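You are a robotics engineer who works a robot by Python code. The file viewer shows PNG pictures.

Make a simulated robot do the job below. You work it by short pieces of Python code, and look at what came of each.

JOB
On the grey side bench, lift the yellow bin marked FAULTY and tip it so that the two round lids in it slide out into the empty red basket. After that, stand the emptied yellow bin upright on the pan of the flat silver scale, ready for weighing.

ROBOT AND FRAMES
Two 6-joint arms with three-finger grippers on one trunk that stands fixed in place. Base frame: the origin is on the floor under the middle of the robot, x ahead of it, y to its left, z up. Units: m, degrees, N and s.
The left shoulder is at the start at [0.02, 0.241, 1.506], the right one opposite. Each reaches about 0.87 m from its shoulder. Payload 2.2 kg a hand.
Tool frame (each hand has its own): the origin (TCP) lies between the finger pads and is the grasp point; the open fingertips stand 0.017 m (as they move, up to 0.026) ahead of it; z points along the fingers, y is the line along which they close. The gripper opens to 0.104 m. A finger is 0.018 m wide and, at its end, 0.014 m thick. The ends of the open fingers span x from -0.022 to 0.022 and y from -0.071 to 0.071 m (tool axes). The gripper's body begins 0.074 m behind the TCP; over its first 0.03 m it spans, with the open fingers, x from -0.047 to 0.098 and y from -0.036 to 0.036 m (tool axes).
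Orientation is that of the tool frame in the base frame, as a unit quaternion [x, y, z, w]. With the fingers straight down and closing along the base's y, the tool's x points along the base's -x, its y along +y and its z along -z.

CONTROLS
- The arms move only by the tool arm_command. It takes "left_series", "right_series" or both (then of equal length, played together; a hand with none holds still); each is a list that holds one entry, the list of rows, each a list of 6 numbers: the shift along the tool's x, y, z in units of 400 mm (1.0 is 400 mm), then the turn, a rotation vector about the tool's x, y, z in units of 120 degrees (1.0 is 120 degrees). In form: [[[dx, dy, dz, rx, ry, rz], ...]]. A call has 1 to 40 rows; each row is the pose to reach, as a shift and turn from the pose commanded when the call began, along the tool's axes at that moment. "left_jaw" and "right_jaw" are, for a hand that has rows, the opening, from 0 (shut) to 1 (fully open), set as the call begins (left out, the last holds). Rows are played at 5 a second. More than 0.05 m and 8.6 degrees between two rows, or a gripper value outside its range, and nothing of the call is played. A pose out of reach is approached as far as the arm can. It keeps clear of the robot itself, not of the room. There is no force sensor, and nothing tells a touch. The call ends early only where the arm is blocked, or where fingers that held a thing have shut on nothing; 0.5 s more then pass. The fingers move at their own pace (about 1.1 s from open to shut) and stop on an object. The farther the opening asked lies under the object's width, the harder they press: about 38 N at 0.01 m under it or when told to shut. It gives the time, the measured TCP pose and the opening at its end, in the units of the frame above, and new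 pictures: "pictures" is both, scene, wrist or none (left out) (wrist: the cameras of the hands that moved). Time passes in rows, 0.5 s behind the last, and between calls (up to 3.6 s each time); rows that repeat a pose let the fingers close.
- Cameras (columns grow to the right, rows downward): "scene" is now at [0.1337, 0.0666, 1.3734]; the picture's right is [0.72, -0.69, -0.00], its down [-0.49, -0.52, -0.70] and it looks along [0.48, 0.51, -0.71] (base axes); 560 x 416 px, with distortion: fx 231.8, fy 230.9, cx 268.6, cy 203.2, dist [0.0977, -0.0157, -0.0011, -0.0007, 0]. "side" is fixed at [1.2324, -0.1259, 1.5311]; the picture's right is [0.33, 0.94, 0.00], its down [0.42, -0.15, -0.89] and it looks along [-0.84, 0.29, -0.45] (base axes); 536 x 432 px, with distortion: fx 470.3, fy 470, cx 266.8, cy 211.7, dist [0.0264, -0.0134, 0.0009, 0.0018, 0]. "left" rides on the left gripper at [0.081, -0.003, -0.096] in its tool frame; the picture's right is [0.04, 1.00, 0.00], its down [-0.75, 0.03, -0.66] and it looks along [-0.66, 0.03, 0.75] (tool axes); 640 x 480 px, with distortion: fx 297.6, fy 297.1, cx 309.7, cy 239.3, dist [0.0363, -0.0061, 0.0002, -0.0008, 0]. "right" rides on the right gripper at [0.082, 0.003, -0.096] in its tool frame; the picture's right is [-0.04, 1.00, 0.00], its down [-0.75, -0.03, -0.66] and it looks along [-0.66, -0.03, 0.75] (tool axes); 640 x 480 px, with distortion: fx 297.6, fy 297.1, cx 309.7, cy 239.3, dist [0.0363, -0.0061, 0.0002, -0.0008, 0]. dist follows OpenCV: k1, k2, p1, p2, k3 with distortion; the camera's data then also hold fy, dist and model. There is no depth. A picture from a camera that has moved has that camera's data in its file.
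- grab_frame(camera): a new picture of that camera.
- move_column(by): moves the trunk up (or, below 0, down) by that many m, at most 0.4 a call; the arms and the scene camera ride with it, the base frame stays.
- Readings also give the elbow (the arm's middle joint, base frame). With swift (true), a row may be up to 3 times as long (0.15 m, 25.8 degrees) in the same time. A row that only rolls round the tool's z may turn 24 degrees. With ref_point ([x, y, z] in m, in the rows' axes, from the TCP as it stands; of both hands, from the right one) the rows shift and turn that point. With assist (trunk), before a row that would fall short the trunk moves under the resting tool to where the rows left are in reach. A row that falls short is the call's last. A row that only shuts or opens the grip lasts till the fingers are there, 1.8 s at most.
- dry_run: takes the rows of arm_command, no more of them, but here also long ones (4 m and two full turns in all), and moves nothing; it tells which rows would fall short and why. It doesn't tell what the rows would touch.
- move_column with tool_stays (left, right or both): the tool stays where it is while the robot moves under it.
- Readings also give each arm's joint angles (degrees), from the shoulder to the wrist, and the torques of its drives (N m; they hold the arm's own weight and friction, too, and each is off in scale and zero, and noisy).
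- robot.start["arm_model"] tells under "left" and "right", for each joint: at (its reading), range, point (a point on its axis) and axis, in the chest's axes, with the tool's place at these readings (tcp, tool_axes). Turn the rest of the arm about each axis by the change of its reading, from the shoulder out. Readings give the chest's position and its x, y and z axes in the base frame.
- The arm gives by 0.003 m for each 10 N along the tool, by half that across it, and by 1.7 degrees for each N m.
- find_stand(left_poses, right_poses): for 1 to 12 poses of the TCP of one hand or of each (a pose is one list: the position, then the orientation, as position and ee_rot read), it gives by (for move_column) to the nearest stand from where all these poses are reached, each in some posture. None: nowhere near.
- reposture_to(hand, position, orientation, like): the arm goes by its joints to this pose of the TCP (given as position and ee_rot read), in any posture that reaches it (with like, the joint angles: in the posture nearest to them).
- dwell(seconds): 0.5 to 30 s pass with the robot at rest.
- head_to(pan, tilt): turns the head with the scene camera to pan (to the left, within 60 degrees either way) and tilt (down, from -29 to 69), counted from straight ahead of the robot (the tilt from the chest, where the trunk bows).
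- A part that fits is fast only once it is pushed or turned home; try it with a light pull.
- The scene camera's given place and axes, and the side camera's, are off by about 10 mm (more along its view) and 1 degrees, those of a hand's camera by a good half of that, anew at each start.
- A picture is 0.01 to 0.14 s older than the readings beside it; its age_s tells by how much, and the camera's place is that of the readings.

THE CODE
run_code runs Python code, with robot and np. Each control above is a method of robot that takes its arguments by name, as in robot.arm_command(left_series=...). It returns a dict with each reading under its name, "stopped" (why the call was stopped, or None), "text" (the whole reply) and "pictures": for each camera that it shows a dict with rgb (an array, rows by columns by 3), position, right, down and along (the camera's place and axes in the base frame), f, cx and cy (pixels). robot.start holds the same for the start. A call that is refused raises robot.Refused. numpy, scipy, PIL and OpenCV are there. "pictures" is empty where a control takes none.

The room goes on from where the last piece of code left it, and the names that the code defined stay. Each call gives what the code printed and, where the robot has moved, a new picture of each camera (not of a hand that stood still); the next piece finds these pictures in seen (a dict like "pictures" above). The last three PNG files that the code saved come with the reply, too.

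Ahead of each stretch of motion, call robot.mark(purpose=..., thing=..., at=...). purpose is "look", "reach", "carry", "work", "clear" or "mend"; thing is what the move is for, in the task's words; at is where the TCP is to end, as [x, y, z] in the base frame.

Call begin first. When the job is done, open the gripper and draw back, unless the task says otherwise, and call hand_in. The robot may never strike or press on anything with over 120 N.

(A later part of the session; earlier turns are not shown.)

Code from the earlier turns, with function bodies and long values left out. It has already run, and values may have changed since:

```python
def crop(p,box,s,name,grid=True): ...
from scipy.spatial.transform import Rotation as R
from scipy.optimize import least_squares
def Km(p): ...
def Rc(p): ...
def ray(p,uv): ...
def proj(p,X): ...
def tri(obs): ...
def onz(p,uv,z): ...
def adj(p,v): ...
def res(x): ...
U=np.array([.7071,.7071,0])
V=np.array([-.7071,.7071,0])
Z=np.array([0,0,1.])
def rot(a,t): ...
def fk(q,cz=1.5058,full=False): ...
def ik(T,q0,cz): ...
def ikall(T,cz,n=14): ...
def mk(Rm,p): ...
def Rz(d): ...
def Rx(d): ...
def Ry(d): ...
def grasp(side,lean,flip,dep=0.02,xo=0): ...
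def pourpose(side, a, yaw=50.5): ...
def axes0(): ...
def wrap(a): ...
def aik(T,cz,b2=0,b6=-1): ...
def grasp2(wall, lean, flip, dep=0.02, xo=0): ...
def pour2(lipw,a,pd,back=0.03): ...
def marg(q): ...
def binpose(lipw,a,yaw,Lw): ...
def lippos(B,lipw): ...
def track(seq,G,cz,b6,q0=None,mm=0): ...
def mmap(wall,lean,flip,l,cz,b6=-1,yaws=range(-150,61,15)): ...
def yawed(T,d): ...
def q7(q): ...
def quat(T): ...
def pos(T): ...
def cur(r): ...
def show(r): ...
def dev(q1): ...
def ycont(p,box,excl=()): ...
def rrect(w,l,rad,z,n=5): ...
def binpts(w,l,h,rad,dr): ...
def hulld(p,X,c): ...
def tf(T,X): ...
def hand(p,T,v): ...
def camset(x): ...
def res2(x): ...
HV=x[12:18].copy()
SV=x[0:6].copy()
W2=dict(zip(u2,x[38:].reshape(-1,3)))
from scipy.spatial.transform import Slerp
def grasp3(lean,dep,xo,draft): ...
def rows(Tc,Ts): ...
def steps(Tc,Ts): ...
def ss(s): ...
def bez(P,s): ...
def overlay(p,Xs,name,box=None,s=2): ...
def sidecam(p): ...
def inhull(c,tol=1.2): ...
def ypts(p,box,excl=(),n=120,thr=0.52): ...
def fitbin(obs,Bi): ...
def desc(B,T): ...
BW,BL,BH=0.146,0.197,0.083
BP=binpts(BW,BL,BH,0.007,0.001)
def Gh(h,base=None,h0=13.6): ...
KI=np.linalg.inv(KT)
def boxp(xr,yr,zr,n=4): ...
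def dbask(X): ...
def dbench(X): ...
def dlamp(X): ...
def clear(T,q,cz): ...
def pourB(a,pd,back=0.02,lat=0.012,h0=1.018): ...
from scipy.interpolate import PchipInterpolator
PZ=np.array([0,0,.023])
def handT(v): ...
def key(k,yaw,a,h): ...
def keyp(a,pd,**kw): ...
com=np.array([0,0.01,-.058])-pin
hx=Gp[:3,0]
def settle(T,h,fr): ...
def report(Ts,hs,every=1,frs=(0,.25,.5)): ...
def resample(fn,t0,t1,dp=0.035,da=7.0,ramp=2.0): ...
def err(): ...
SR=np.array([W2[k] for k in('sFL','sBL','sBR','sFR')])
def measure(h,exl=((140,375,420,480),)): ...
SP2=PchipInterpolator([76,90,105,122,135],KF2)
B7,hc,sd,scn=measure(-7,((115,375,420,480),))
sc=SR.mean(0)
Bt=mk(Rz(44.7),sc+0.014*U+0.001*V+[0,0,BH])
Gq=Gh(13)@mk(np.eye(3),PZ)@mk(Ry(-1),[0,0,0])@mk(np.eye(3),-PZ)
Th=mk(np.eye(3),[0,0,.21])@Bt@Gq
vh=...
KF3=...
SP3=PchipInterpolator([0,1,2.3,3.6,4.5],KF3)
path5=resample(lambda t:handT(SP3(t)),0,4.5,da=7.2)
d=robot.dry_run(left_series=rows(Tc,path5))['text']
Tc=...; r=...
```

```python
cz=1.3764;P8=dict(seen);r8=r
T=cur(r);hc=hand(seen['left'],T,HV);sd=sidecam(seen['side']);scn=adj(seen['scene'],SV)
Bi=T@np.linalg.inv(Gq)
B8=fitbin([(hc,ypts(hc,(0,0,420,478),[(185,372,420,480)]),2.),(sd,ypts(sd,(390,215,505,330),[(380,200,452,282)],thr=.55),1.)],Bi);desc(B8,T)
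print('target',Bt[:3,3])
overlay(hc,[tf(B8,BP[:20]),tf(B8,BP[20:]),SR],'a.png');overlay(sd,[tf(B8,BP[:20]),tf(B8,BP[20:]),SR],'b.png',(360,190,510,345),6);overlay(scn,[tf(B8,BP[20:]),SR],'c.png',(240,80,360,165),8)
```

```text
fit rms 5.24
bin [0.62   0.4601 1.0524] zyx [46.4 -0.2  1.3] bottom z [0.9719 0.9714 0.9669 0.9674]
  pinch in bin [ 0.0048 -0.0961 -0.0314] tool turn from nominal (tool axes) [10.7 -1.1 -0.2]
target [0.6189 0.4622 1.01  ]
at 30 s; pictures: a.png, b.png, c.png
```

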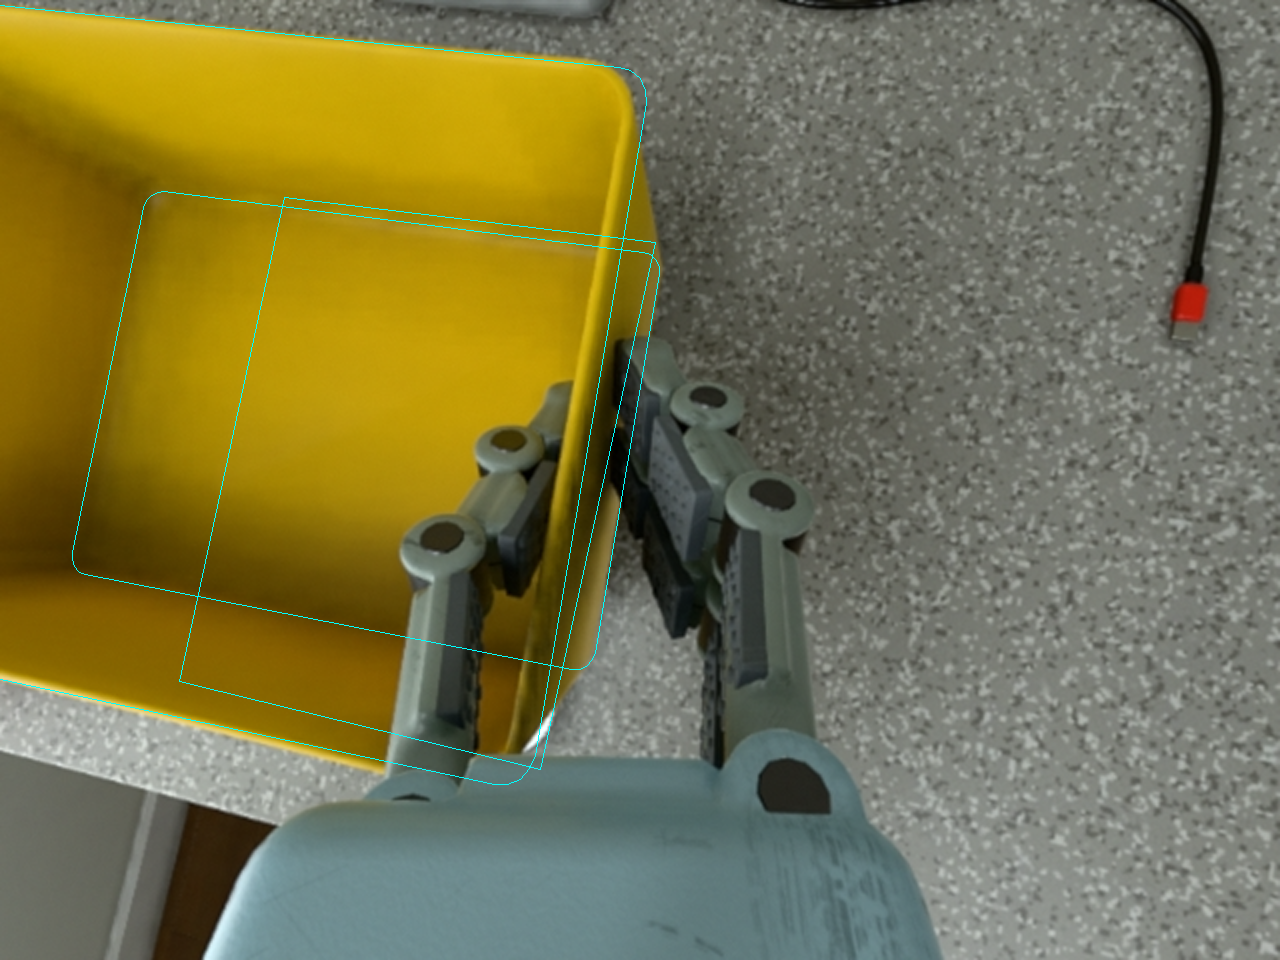

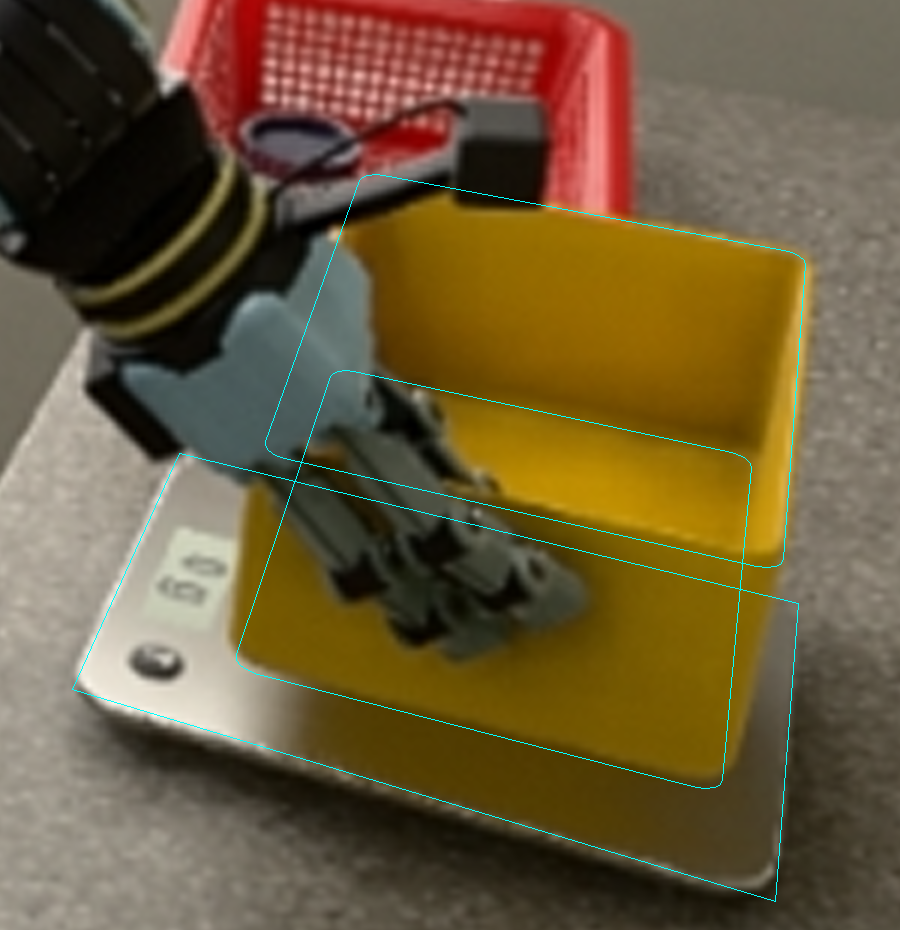

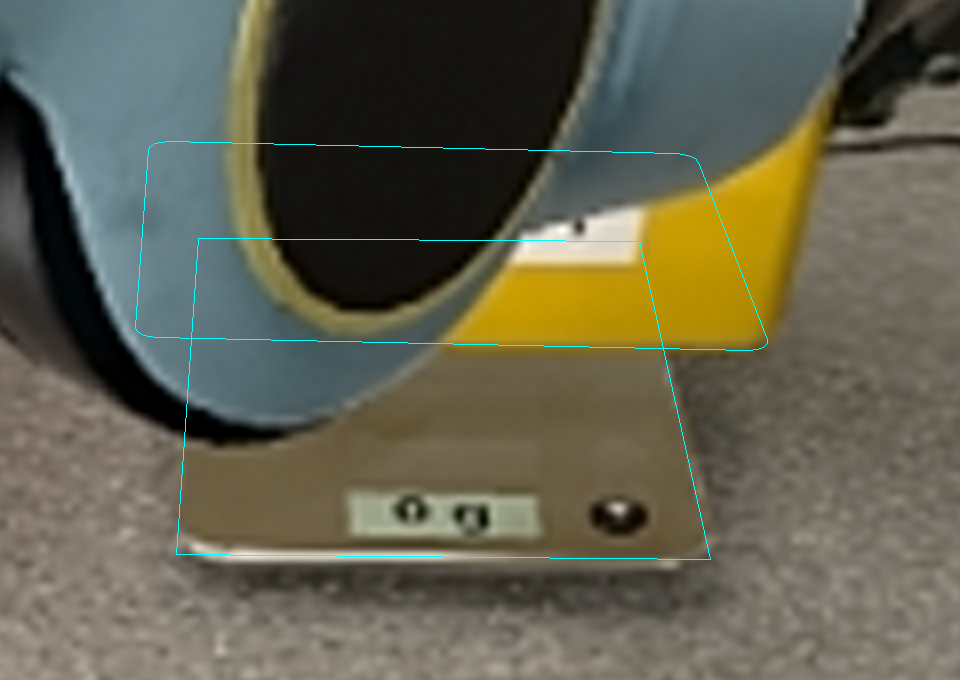

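```python
Te=Tc.copy();Te[:3,3]+=[0.001,0.0005,-0.0415]
def lerp(A,B,s):return mk(Slerp([0,1],R.from_matrix([A[:3,:3],B[:3,:3]]))(s).as_matrix(),A[:3,3]*(1-s)+B[:3,3]*s)
path6=[lerp(Tc,Te,s) for s in(.15,.42,.68,.86,.96,1)];print(aik(Te,cz))
d=robot.dry_run(left_series=rows(Tc,path6))['text'];print(d)
if 'every row' in d:
    robot.mark(purpose='carry',thing='emptied yellow bin to the pan of the silver scale',at=pos(Te))
    r=robot.arm_command(left_series=rows(Tc,path6),pictures='scene');Tc=path6[-1];show(r);err()
    crop(r['pictures']['scene'],(240,80,360,165),8,'a.png');crop(robot.grab_frame(camera='side')['pictures']['side'],(360,200,510,355),6,'b.png')
```

```text
[  49.8888    0.78     38.6024  -42.16    -69.513  -121.5167]
every row is in reach
stopped None
clock 31.2
left_position [0.6878, 0.385, 0.9939]
left_ee_rot [0.835, 0.394, 0.303, -0.238]
left_opening 0.0041
left_joint angles [50.2, 0.9, 0.0, 39.3, -41.6, -70.2, -122.2]
left_joint torques [22.71, 0.44, 0.35, 11.13, -0.93, 0.48, -0.02]
chest position [0.0007, -0.0011, 1.3763]
trunk travel left (down, up) [-0.568, 0.174]
[-0.0001  0.0008  0.0019] [-0.2936  0.4087  0.1637]
at 31 s; pictures: scene, left, side, a.png, b.png
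```

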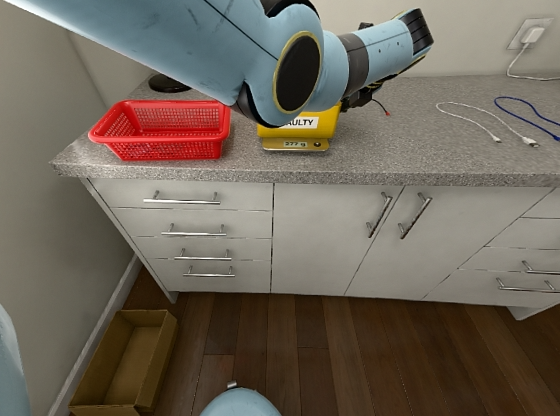

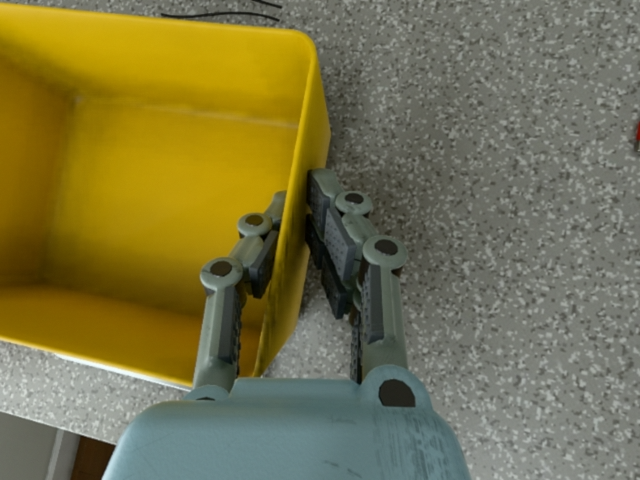

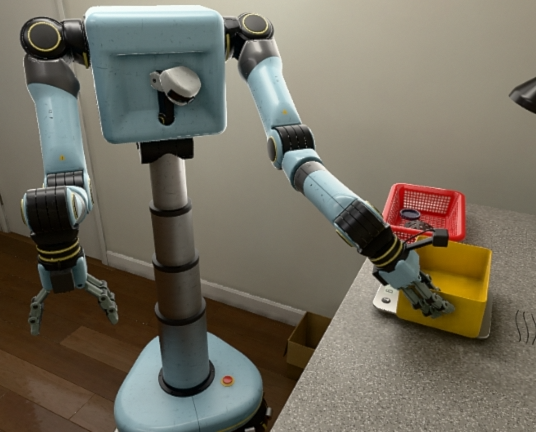

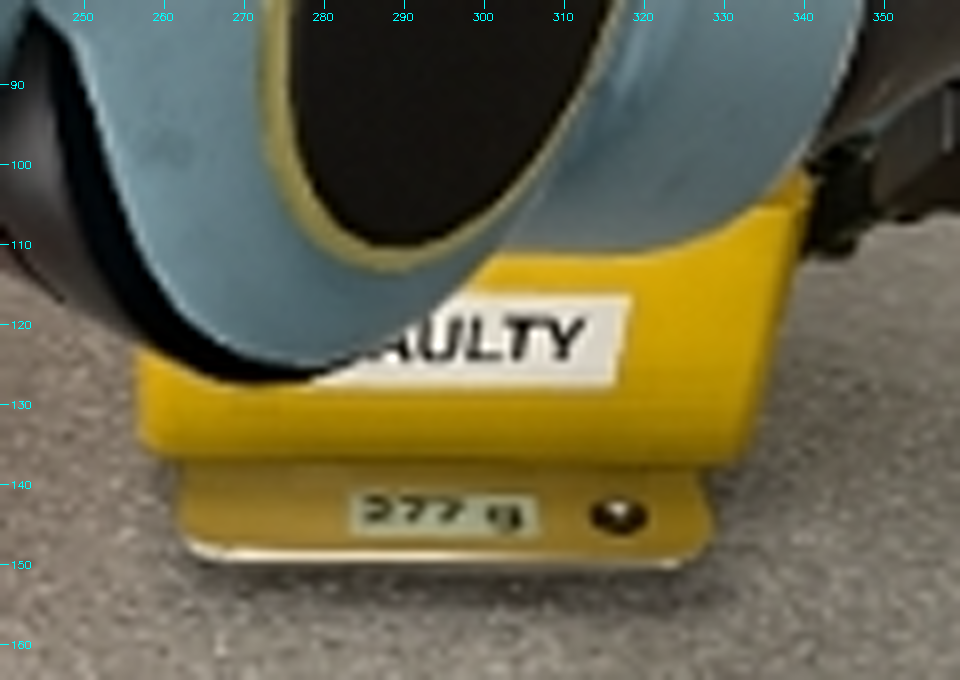

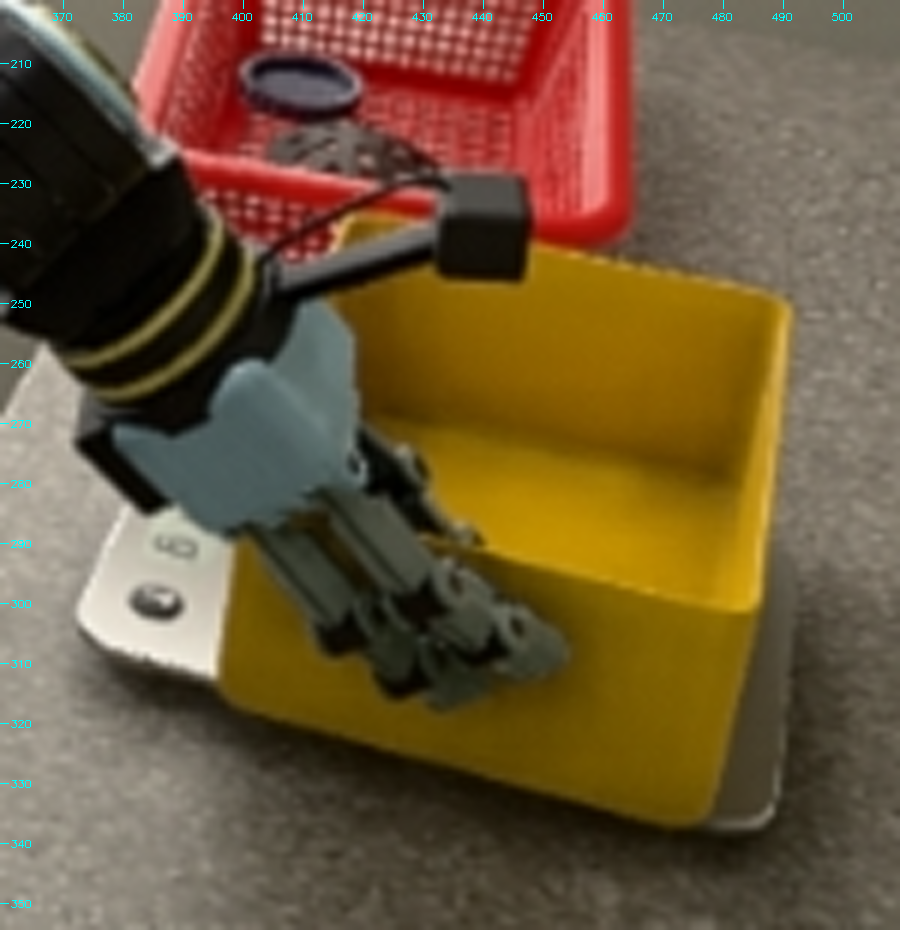

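```python
p0=Tc[:3,3].copy()
path7=resample(lambda s:mk(Tc[:3,:3],bez([p0,p0+.09*Z-.02*U,p0+.16*Z-.09*U+.01*V],s)),0,1,dp=0.035)
print(len(path7),steps(Tc,path7),aik(path7[-1],cz))
rw=rows(Tc,path7);rw[0].insert(0,[0.]*6)
d=robot.dry_run(left_series=rw)['text'];print(d)
if 'every row' in d:
    robot.mark(purpose='clear',thing='emptied yellow bin on the scale',at=pos(path7[-1]))
    r=robot.arm_command(left_series=[[[0.]*6]],left_jaw=0.7);print(r['left_opening'],r['stopped'])
    if r['left_opening']>0.04:
        r=robot.arm_command(left_series=rows(Tc,path7),left_jaw=1.0,pictures='scene');Tc=path7[-1];show(r);err()
        crop(r['pictures']['scene'],(80,60,360,185),4,'a.png');crop(robot.grab_frame(camera='side')['pictures']['side'],(360,170,520,355),5,'b.png')
```

```text
8 (np.float64(0.031069854771349163), np.float64(0.0)) [  41.9415   -6.7282   82.9616  -46.6861  -98.1943 -144.4499]
every row is in reach
0.0727 None
stopped None
clock 34.7
left_position [0.6183, 0.3278, 1.1523]
left_ee_rot [0.834, 0.392, 0.306, -0.238]
left_opening 0.1041
left_joint angles [42.4, -6.7, 0.0, 83.2, -46.7, -98.5, -144.7]
left_joint torques [20.81, -0.76, 0.41, 10.54, -0.78, 0.82, 0.08]
chest position [0.0011, -0.001, 1.3763]
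trunk travel left (down, up) [-0.568, 0.174]
[0.0011 0.0001 0.0003] [-0.061   0.1418 -0.0641]
at 35 s; pictures: scene, left, side, a.png, b.png
```

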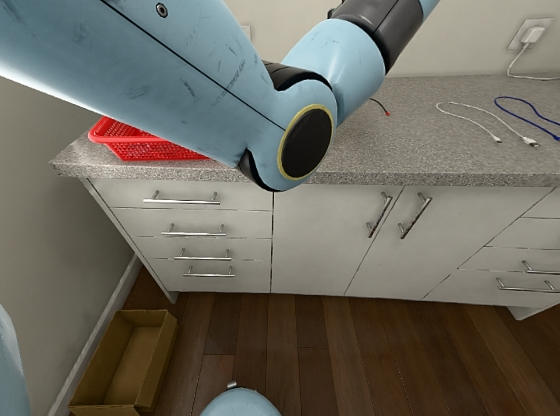

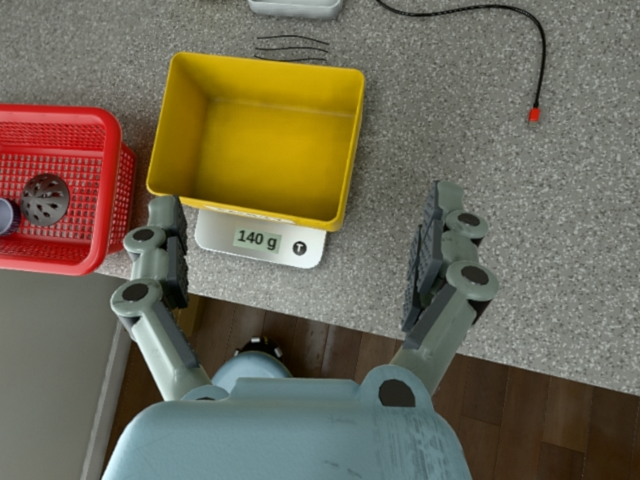

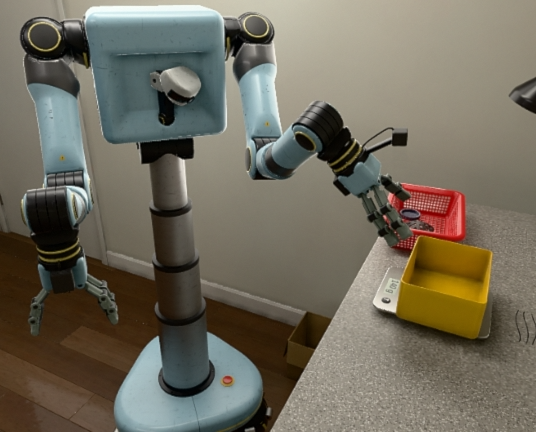

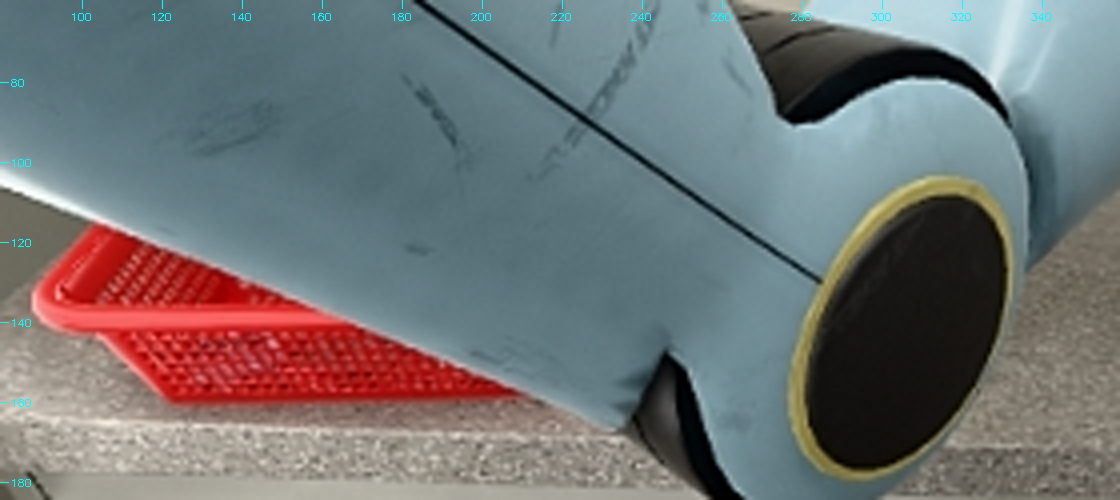

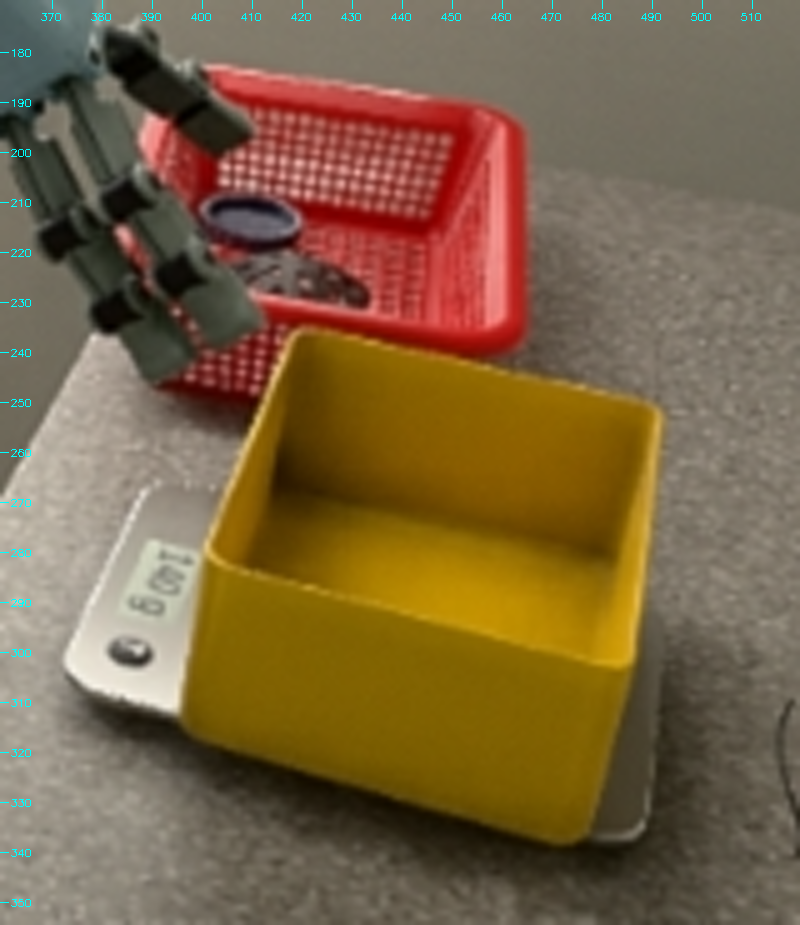

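Request:
hand_in()

```text
Handed in.
```

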